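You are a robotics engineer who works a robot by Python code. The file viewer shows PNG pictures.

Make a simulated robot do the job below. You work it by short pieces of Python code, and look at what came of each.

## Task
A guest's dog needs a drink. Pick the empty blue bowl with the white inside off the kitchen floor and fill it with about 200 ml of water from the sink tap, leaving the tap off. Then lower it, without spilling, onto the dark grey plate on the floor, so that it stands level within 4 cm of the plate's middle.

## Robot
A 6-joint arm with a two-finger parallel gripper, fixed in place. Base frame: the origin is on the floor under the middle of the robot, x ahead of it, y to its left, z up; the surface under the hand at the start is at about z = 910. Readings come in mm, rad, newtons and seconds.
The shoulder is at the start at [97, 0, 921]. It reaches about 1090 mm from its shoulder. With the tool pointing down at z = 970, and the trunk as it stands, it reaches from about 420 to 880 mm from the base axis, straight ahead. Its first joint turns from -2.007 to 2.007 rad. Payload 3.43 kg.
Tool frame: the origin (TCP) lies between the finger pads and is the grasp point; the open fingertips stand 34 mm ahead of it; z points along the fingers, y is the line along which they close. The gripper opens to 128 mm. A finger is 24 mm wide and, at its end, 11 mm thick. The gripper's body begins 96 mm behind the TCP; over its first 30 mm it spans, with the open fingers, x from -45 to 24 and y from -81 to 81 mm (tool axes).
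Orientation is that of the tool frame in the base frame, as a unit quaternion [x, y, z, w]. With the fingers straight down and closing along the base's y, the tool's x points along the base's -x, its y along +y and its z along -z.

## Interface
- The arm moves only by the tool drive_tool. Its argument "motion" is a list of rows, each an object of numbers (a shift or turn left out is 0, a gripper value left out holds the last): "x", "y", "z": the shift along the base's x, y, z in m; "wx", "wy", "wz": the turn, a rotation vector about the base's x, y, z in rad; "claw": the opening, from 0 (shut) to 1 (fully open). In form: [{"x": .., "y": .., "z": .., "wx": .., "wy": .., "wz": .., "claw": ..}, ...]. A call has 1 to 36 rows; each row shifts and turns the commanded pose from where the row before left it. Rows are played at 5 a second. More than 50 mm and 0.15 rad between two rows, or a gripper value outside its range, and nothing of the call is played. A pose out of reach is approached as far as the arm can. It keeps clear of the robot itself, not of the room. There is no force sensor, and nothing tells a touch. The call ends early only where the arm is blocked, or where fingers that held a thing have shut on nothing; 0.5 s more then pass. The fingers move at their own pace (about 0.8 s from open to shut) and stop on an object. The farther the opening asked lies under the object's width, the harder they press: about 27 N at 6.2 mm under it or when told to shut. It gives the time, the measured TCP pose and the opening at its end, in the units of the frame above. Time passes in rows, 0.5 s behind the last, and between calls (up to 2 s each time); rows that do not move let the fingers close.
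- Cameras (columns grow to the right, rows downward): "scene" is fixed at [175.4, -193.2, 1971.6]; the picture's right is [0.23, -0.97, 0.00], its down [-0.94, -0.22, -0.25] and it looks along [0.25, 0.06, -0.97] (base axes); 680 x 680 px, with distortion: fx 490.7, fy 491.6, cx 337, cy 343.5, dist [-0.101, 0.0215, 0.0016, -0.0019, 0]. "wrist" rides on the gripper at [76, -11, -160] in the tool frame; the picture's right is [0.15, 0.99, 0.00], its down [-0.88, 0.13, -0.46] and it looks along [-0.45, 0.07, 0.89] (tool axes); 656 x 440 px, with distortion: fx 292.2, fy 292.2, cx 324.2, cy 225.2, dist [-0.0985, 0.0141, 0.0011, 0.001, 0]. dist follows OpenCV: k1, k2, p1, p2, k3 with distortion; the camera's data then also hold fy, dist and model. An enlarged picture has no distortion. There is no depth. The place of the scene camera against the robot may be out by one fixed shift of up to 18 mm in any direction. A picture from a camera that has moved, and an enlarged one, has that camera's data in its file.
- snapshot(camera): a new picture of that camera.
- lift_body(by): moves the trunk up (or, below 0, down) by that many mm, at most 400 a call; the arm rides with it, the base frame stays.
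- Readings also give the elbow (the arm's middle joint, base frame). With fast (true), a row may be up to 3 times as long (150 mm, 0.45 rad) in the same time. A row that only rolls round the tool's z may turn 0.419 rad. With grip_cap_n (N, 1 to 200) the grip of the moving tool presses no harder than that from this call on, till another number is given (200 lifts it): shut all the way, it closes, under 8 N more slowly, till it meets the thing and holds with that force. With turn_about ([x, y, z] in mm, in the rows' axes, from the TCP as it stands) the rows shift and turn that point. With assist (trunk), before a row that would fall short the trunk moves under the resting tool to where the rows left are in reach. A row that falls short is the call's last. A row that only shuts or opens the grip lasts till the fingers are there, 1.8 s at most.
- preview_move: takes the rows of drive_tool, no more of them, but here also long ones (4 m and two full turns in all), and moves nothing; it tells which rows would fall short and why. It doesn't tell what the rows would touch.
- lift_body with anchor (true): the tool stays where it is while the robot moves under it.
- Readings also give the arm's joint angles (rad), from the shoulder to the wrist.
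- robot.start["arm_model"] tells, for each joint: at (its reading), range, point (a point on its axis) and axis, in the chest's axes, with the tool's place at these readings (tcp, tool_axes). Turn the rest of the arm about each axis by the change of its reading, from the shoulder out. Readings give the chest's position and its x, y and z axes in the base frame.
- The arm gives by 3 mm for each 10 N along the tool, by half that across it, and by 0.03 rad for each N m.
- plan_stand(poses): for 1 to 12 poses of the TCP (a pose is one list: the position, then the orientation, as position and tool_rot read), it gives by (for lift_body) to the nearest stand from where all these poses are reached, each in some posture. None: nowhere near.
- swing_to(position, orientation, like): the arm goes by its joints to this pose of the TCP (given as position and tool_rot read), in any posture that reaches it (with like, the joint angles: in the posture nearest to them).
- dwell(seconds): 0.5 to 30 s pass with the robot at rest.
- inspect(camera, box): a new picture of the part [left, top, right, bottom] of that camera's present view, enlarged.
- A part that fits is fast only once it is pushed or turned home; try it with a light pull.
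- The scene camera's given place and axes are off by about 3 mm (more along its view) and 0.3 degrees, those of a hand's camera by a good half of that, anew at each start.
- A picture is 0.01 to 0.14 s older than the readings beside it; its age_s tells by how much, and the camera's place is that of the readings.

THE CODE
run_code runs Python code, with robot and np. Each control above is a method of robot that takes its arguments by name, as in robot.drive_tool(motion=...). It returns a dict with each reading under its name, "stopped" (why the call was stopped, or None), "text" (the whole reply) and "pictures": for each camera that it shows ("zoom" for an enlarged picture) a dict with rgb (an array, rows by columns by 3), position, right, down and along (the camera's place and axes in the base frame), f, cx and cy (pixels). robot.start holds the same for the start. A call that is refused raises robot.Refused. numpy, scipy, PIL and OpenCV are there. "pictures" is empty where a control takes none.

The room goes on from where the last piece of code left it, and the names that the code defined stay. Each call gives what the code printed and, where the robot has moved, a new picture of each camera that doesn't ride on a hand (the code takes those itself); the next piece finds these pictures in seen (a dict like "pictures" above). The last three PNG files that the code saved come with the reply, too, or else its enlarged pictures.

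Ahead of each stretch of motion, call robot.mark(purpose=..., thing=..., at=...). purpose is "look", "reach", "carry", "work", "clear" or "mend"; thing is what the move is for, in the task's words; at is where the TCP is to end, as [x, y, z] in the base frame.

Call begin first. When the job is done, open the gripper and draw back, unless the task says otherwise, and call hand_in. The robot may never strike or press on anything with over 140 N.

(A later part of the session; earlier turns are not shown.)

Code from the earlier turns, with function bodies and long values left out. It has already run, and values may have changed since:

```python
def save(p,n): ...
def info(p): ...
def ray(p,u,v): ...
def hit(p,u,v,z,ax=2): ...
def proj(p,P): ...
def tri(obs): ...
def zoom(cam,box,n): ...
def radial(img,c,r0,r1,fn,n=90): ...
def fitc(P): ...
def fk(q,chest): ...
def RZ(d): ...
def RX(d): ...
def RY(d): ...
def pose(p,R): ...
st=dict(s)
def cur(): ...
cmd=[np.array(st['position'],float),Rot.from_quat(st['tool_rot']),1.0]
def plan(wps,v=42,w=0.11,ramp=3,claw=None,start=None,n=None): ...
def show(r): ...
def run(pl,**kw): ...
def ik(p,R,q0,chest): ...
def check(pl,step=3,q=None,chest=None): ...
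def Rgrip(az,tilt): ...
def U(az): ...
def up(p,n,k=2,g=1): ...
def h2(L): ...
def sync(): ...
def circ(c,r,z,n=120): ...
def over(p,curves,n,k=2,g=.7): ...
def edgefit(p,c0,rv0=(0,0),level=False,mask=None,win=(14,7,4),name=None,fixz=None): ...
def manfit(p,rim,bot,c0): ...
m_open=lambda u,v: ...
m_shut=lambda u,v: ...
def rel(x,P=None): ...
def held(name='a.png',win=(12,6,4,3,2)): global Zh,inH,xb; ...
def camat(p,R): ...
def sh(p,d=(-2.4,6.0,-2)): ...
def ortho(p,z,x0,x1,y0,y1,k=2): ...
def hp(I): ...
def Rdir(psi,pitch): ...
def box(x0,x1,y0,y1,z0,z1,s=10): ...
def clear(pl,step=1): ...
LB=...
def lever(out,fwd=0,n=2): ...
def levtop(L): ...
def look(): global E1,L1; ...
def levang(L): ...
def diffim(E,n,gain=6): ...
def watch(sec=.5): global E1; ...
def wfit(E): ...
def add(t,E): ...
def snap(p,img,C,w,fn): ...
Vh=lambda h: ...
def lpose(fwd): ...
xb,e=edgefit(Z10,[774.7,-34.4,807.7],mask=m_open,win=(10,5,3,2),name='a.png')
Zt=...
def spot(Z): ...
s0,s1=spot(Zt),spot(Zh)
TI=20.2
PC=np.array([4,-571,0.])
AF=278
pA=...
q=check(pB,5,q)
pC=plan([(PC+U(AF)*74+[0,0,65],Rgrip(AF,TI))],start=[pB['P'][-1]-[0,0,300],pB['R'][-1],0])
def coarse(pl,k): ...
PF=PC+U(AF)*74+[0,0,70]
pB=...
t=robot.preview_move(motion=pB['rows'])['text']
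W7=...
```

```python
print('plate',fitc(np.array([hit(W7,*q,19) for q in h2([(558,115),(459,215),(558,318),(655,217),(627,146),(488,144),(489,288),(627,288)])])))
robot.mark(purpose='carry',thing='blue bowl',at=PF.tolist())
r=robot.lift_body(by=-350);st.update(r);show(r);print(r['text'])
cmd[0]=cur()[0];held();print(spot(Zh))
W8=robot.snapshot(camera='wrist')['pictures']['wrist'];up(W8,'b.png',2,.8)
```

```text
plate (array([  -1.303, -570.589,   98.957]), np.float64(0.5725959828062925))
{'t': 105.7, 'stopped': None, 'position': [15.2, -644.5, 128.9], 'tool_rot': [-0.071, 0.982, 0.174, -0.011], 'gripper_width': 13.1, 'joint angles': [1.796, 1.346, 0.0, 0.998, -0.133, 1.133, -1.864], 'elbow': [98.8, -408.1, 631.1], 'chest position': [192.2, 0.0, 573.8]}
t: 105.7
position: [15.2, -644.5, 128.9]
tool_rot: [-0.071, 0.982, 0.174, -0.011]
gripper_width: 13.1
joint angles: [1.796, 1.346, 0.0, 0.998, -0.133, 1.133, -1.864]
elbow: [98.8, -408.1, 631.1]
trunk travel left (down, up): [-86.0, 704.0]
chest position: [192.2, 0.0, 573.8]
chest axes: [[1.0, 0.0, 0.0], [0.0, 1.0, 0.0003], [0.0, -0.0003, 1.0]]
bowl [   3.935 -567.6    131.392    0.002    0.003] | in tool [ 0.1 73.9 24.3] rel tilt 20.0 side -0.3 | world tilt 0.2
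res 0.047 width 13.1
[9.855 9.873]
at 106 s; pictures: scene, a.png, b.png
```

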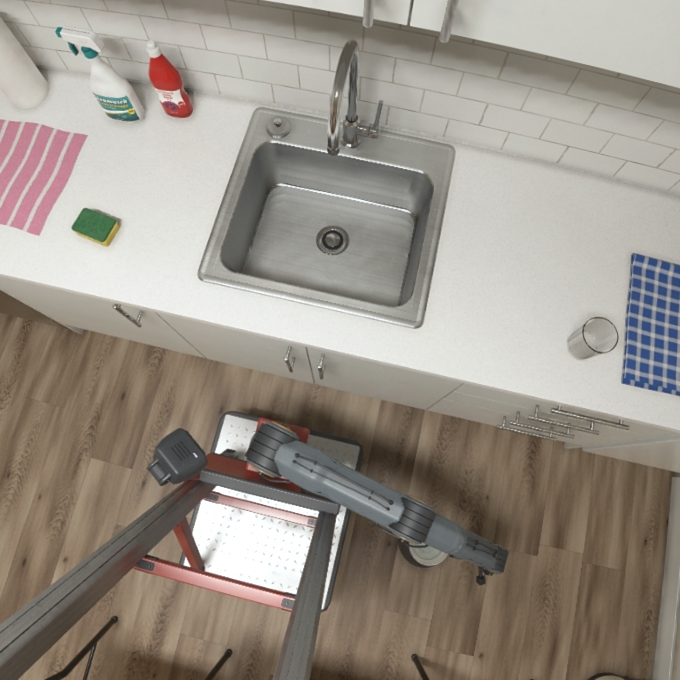

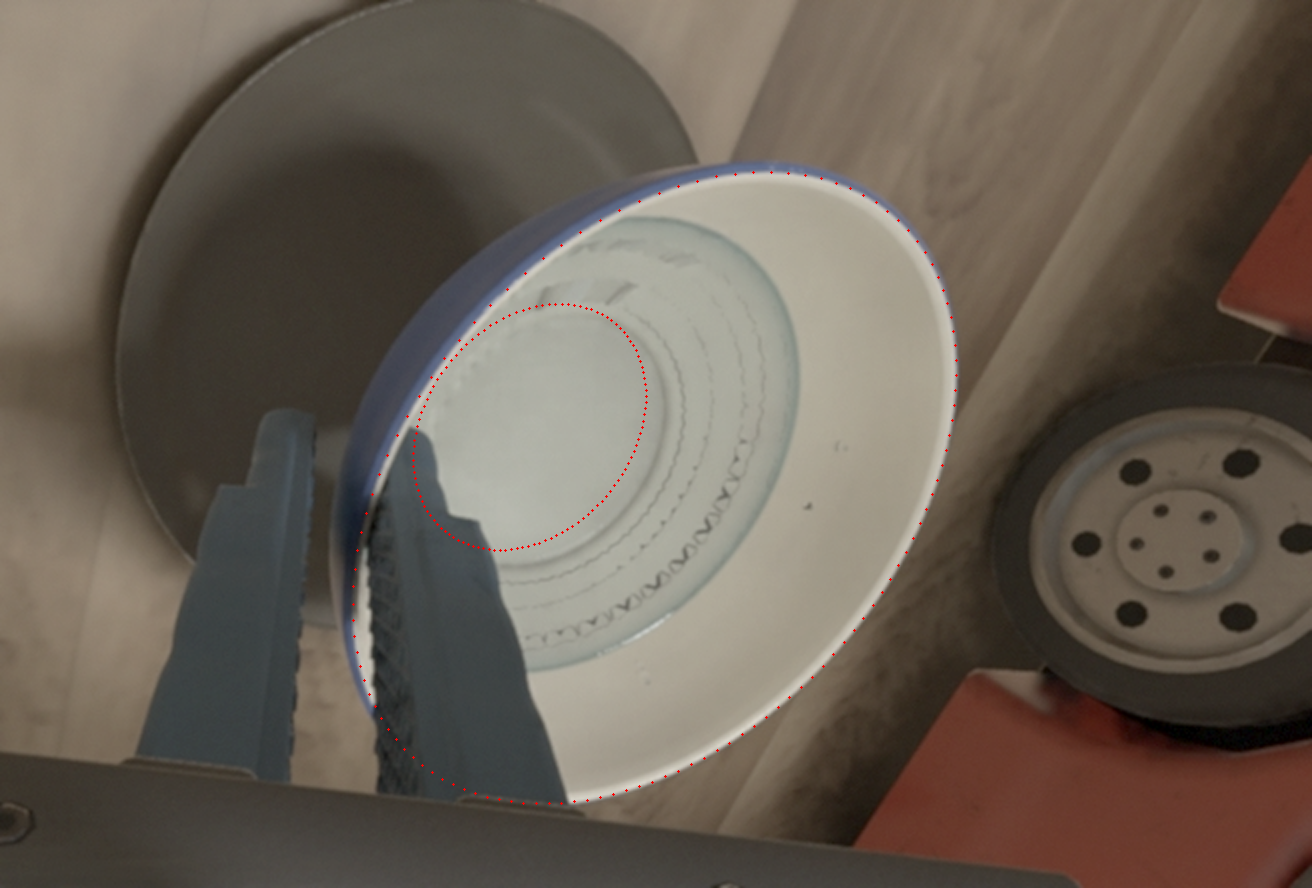

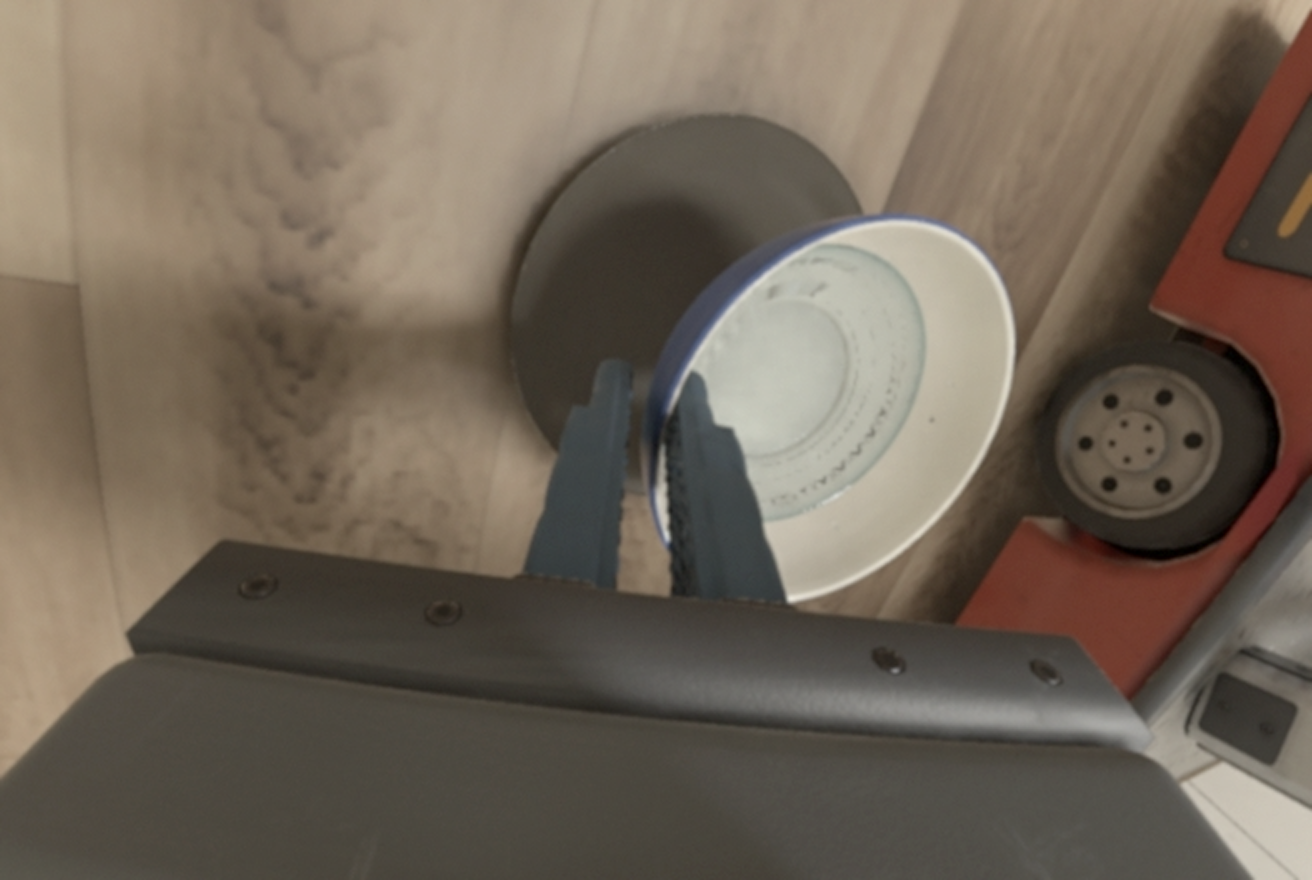

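```python
pp=h2([(860,210),(825,156),(780,124),(725,114),(650,127),(590,164),(540,222),(515,290),(513,350),(528,408),(553,447),(635,492)])
for z in(15,19,23):print(z,fitc(np.array([hit(W8,*q,z) for q in pp])))
pc_=fitc(np.array([hit(W8,*q,19) for q in pp]))[0]
d=np.r_[pc_[:2]-xb[:2],(67+10)-xb[2]];print(d)
pl=plan([(cmd[0]+[d[0],d[1],d[2]*.6],cmd[1]),(cmd[0]+d,cmd[1])],n=11,ramp=4)
t=robot.preview_move(motion=pl['rows']+[{'z':-.012}])['text'];print(t)
if t.startswith('every') and np.linalg.norm(d[:2])<15:
    robot.mark(purpose='carry',thing='blue bowl',at=pl['P'][-1].tolist())
    run(pl);held();print(spot(Zh))
```

```text
15 (array([   1.439, -569.032,   99.016]), np.float64(0.37292992975857503))
19 (array([   0.598, -571.344,   97.477]), np.float64(0.3670698210110483))
23 (array([  -0.242, -573.655,   95.938]), np.float64(0.3612135003462143))
[ -3.337  -3.744 -54.392]
every row is in reach
{'t': 108.2, 'stopped': None, 'position': [11.9, -648.0, 75.5], 'tool_rot': [-0.071, 0.982, 0.175, -0.011], 'gripper_width': 13.1, 'joint angles': [1.798, 1.477, 0.0, 0.859, -0.133, 1.141, -1.866], 'elbow': [97.4, -410.1, 574.3], 'chest position': [192.2, 0.0, 573.7]}
err [0.037 0.244 0.992] [ 0.    -0.003  0.004]
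bowl [   0.665 -573.501   80.46     0.003    0.001] | in tool [ 0.4 72.4 21.4] rel tilt 20.0 side -0.2 | world tilt 0.2
res 0.031 width 13.1
[ 9.548 10.072]
at 108 s; pictures: scene, a.png
```

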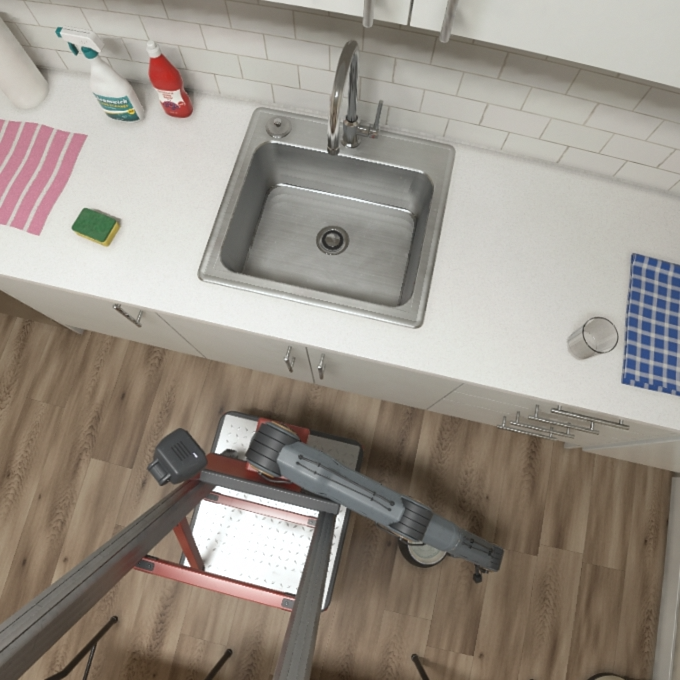

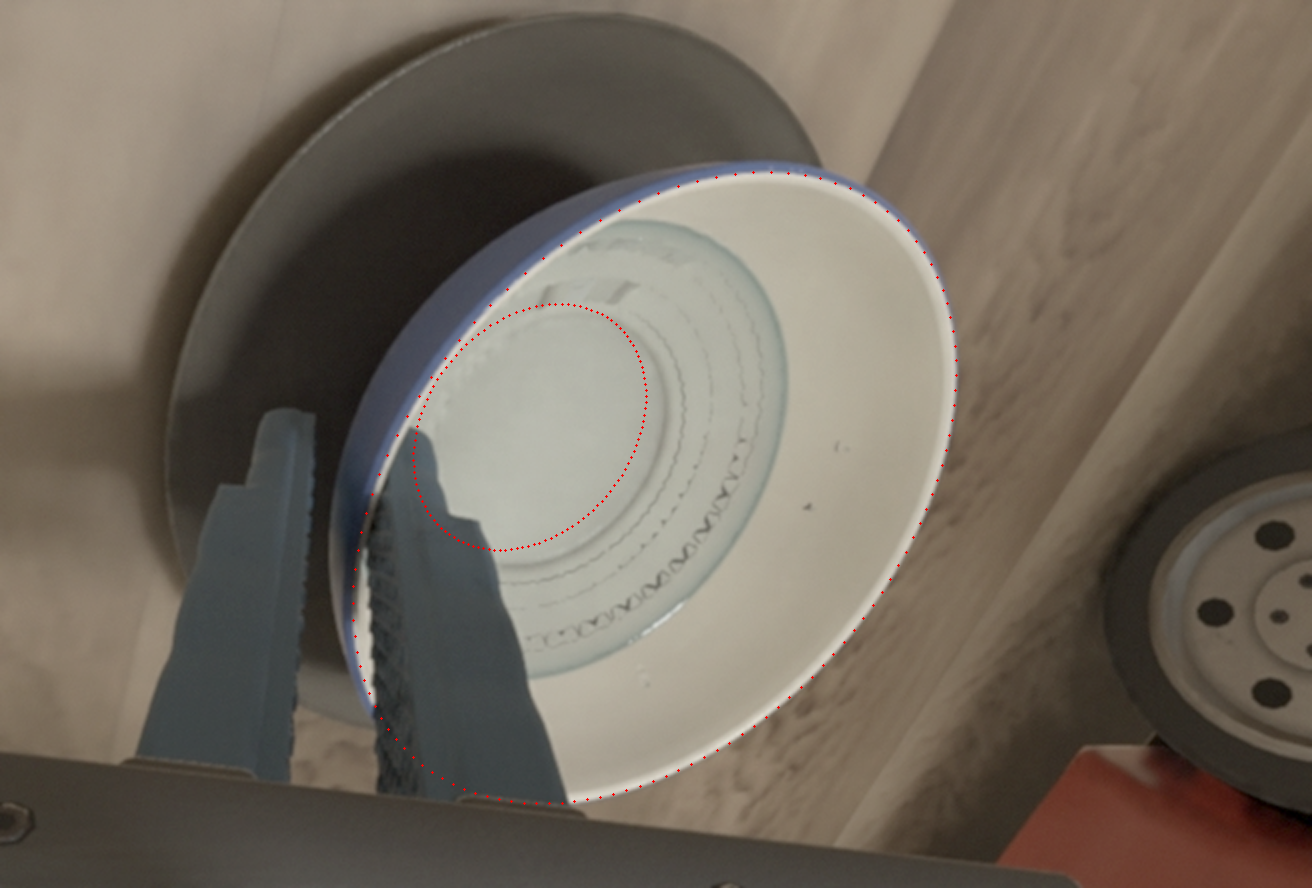

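```python
z0c,z0m=cmd[0][2],st['position'][2]
robot.mark(purpose='carry',thing='blue bowl',at=(cmd[0]+[0,1,-9]).tolist())
for dz,n_ in((7,4),(3,2),(2.5,2)):
    run(plan([(cmd[0]+[0,1 if dz==7 else 0,-dz],cmd[1])],n=n_,ramp=1))
    lag=(st['position'][2]-z0m)-(cmd[0][2]-z0c);print('lag',lag)
    if lag>1.5:break
held();print(spot(Zh))
```

```text
{'t': 109.2, 'stopped': None, 'position': [10.9, -647.7, 69.1], 'tool_rot': [-0.071, 0.981, 0.178, -0.013], 'gripper_width': 13.1, 'joint angles': [1.798, 1.499, 0.0, 0.833, -0.138, 1.15, -1.862], 'elbow': [95.2, -409.8, 563.5], 'chest position': [192.2, 0.1, 573.8]}
err [-0.963 -0.456  1.592] [0.006 0.001 0.005]
lag 0.5999999999999943
{'t': 109.9, 'stopped': None, 'position': [11.2, -648.2, 68.6], 'tool_rot': [-0.07, 0.981, 0.181, -0.014], 'gripper_width': 13.1, 'joint angles': [1.794, 1.508, 0.0, 0.815, -0.143, 1.166, -1.859], 'elbow': [99.5, -411.4, 559.6], 'chest position': [192.2, 0.2, 573.8]}
err [-0.663 -0.956  4.092] [0.012 0.004 0.003]
lag 3.0999999999999943
bowl [   1.61  -572.699   72.907    0.02     0.009] | in tool [-1.2 72.6 23.1] rel tilt 19.7 side -0.2 | world tilt 1.3
res 0.039 width 13.1
[10.462  9.897]
at 110 s; pictures: scene, a.png
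```

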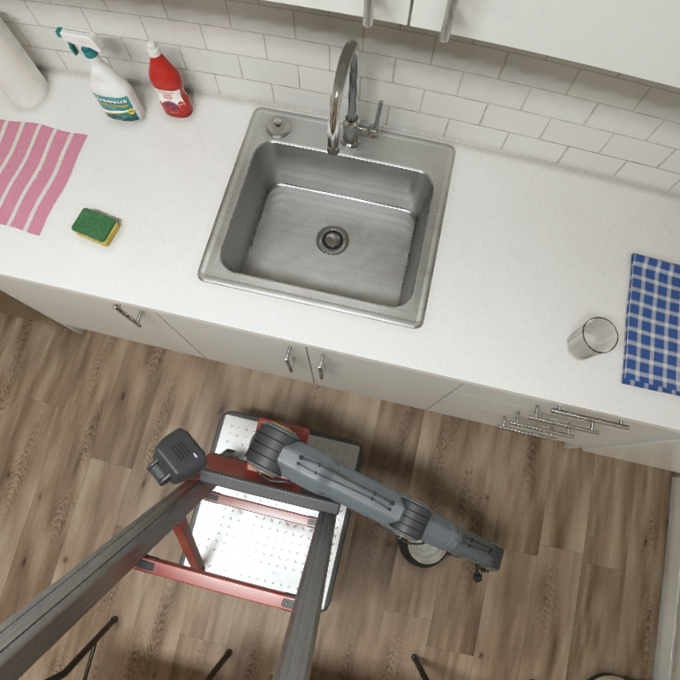

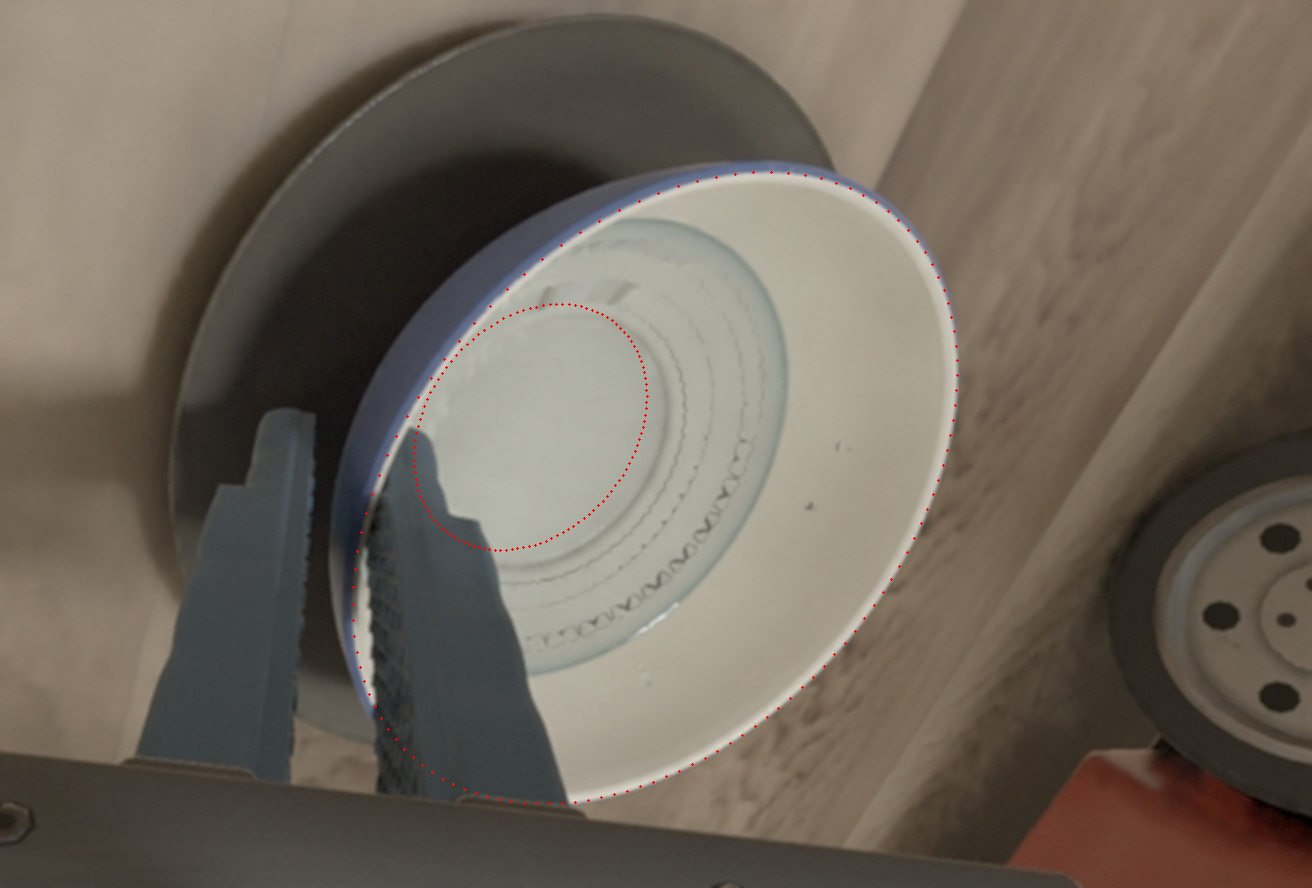

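```python
ax=cmd[1].apply([0,0,1]);end=cmd[0]-ax*90+[0,0,130]
robot.mark(purpose='clear',thing='blue bowl',at=end.tolist())
run(dict(rows=[{'claw':0.35}],P=[cmd[0]],R=[cmd[1]],claw=.35))
if st['gripper_width']<40:st.update(robot.dwell(seconds=.5))
pl=plan([(cmd[0]-ax*60,cmd[1]),(end,cmd[1])],v=30,ramp=3)
k=int(np.argmax(pl['P'][:,2]>cmd[0][2]+70));pl['rows'][k]['claw']=1.0;pl['claw']=1
t=robot.preview_move(motion=pl['rows'])['text'];print(t)
if st['gripper_width']>40 and t.startswith('every'):
    run(pl)
    W9=robot.snapshot(camera='wrist')['pictures']['wrist'];u=proj(W9,[1,-571,40])[0]
    Z11=zoom('wrist',[u[0]-125,u[1]-85,u[0]+125,u[1]+85],'a.png')
    xf,e=edgefit(Z11,[1.5,-572,72.5],win=(12,6,3,2));print('bowl',xf,e,'tilt',np.degrees(np.hypot(*xf[3:])))
    over(Z11,[circ(xf,73.3,xf[2]),circ(xf,59.6,xf[2]-60+25.8),circ(pc_,98,19)],'a.png')
    zoom('scene',LB,'b.png');zoom('scene',[340,380,540,620],'c.png')
```

```text
{'t': 111.5, 'stopped': None, 'position': [12.4, -646.6, 63.4], 'tool_rot': [-0.071, 0.982, 0.175, -0.012], 'gripper_width': 44.7, 'joint angles': [1.798, 1.501, 0.0, 0.843, -0.138, 1.131, -1.862], 'elbow': [95.4, -412.9, 563.2], 'chest position': [192.2, 0.1, 573.7]}
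err [ 0.537  0.644 -1.108] [ 0.    -0.001  0.004]
every row is in reach
{'t': 114.1, 'stopped': None, 'position': [16.1, -678.5, 276.0], 'tool_rot': [-0.068, 0.982, 0.175, -0.014], 'gripper_width': 128.0, 'joint angles': [1.784, 1.169, 0.0, 0.962, -0.122, 1.344, -1.874], 'elbow': [109.0, -391.8, 700.4], 'chest position': [192.2, 0.1, 573.7]}
err [-0.088 -0.482 -2.972] [-0.     0.004 -0.001]
bowl [   0.75  -573.866   75.037    0.002    0.019] 0.0710444846147027 tilt 1.08287666302487
at 114 s; pictures: scene, a.png, b.png, c.png
```

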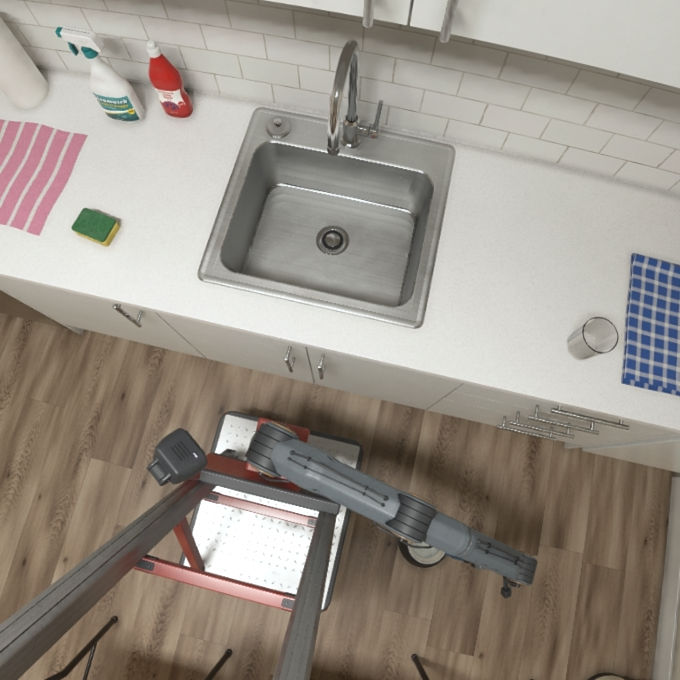

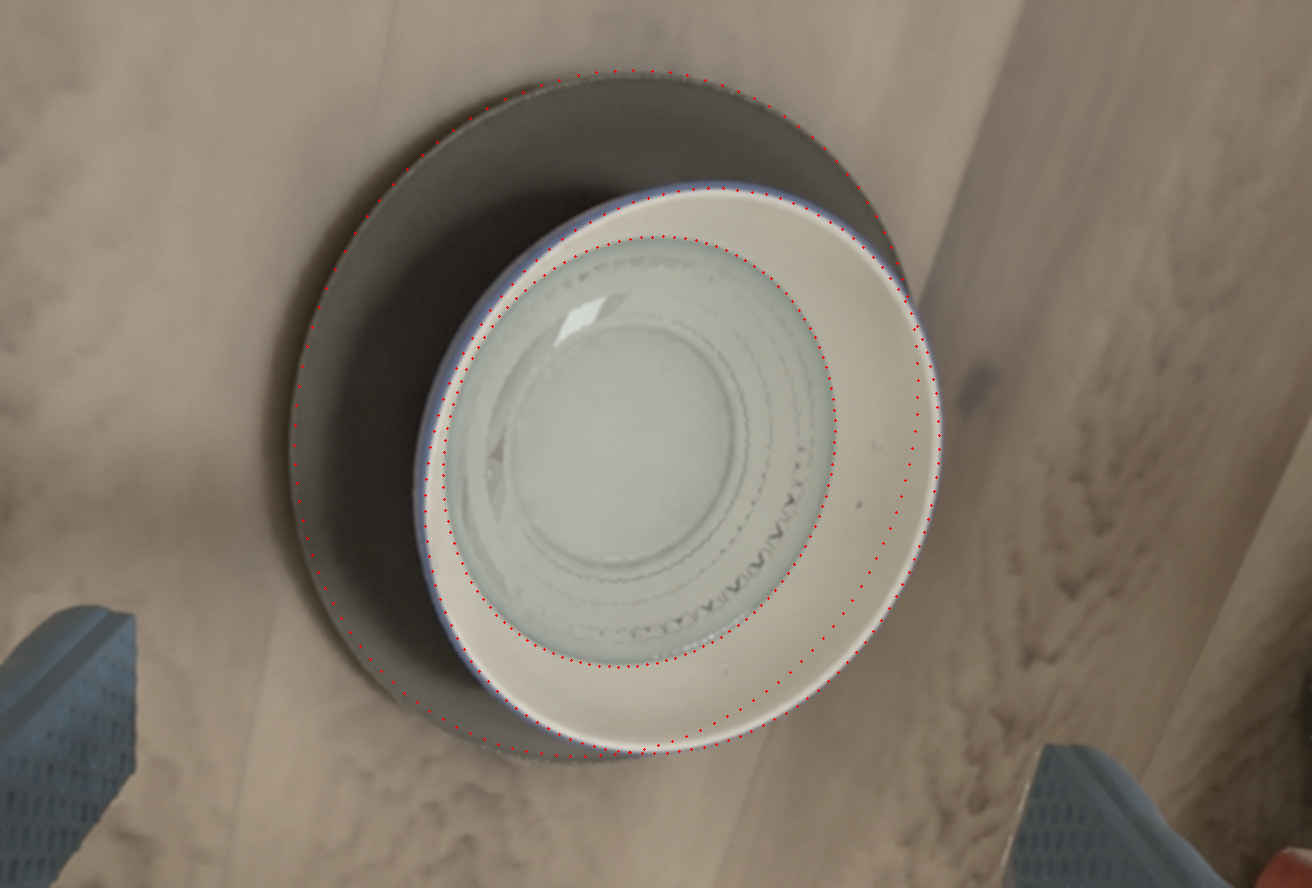

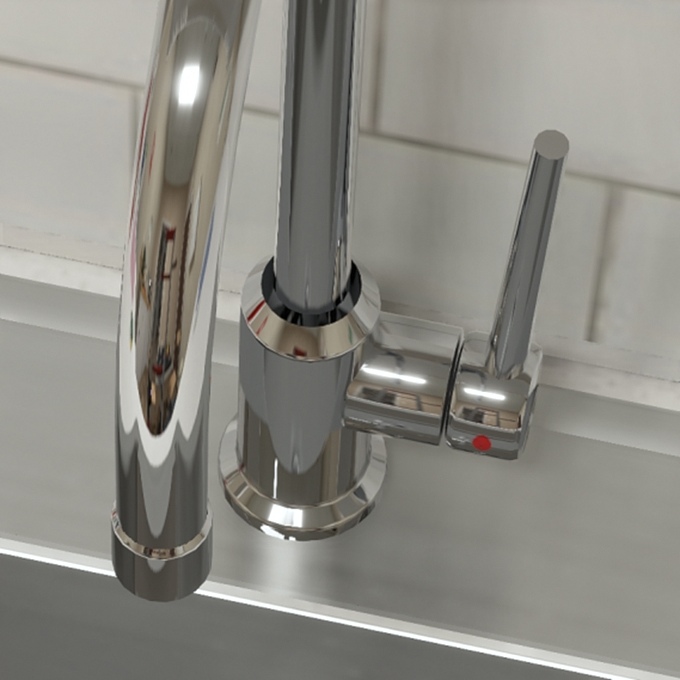

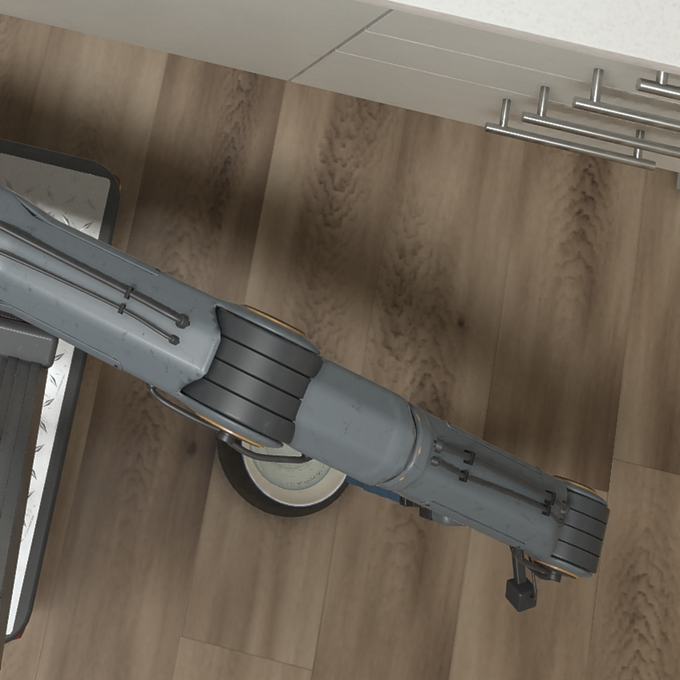

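Request:
hand_in()

```text
Handed in.
```

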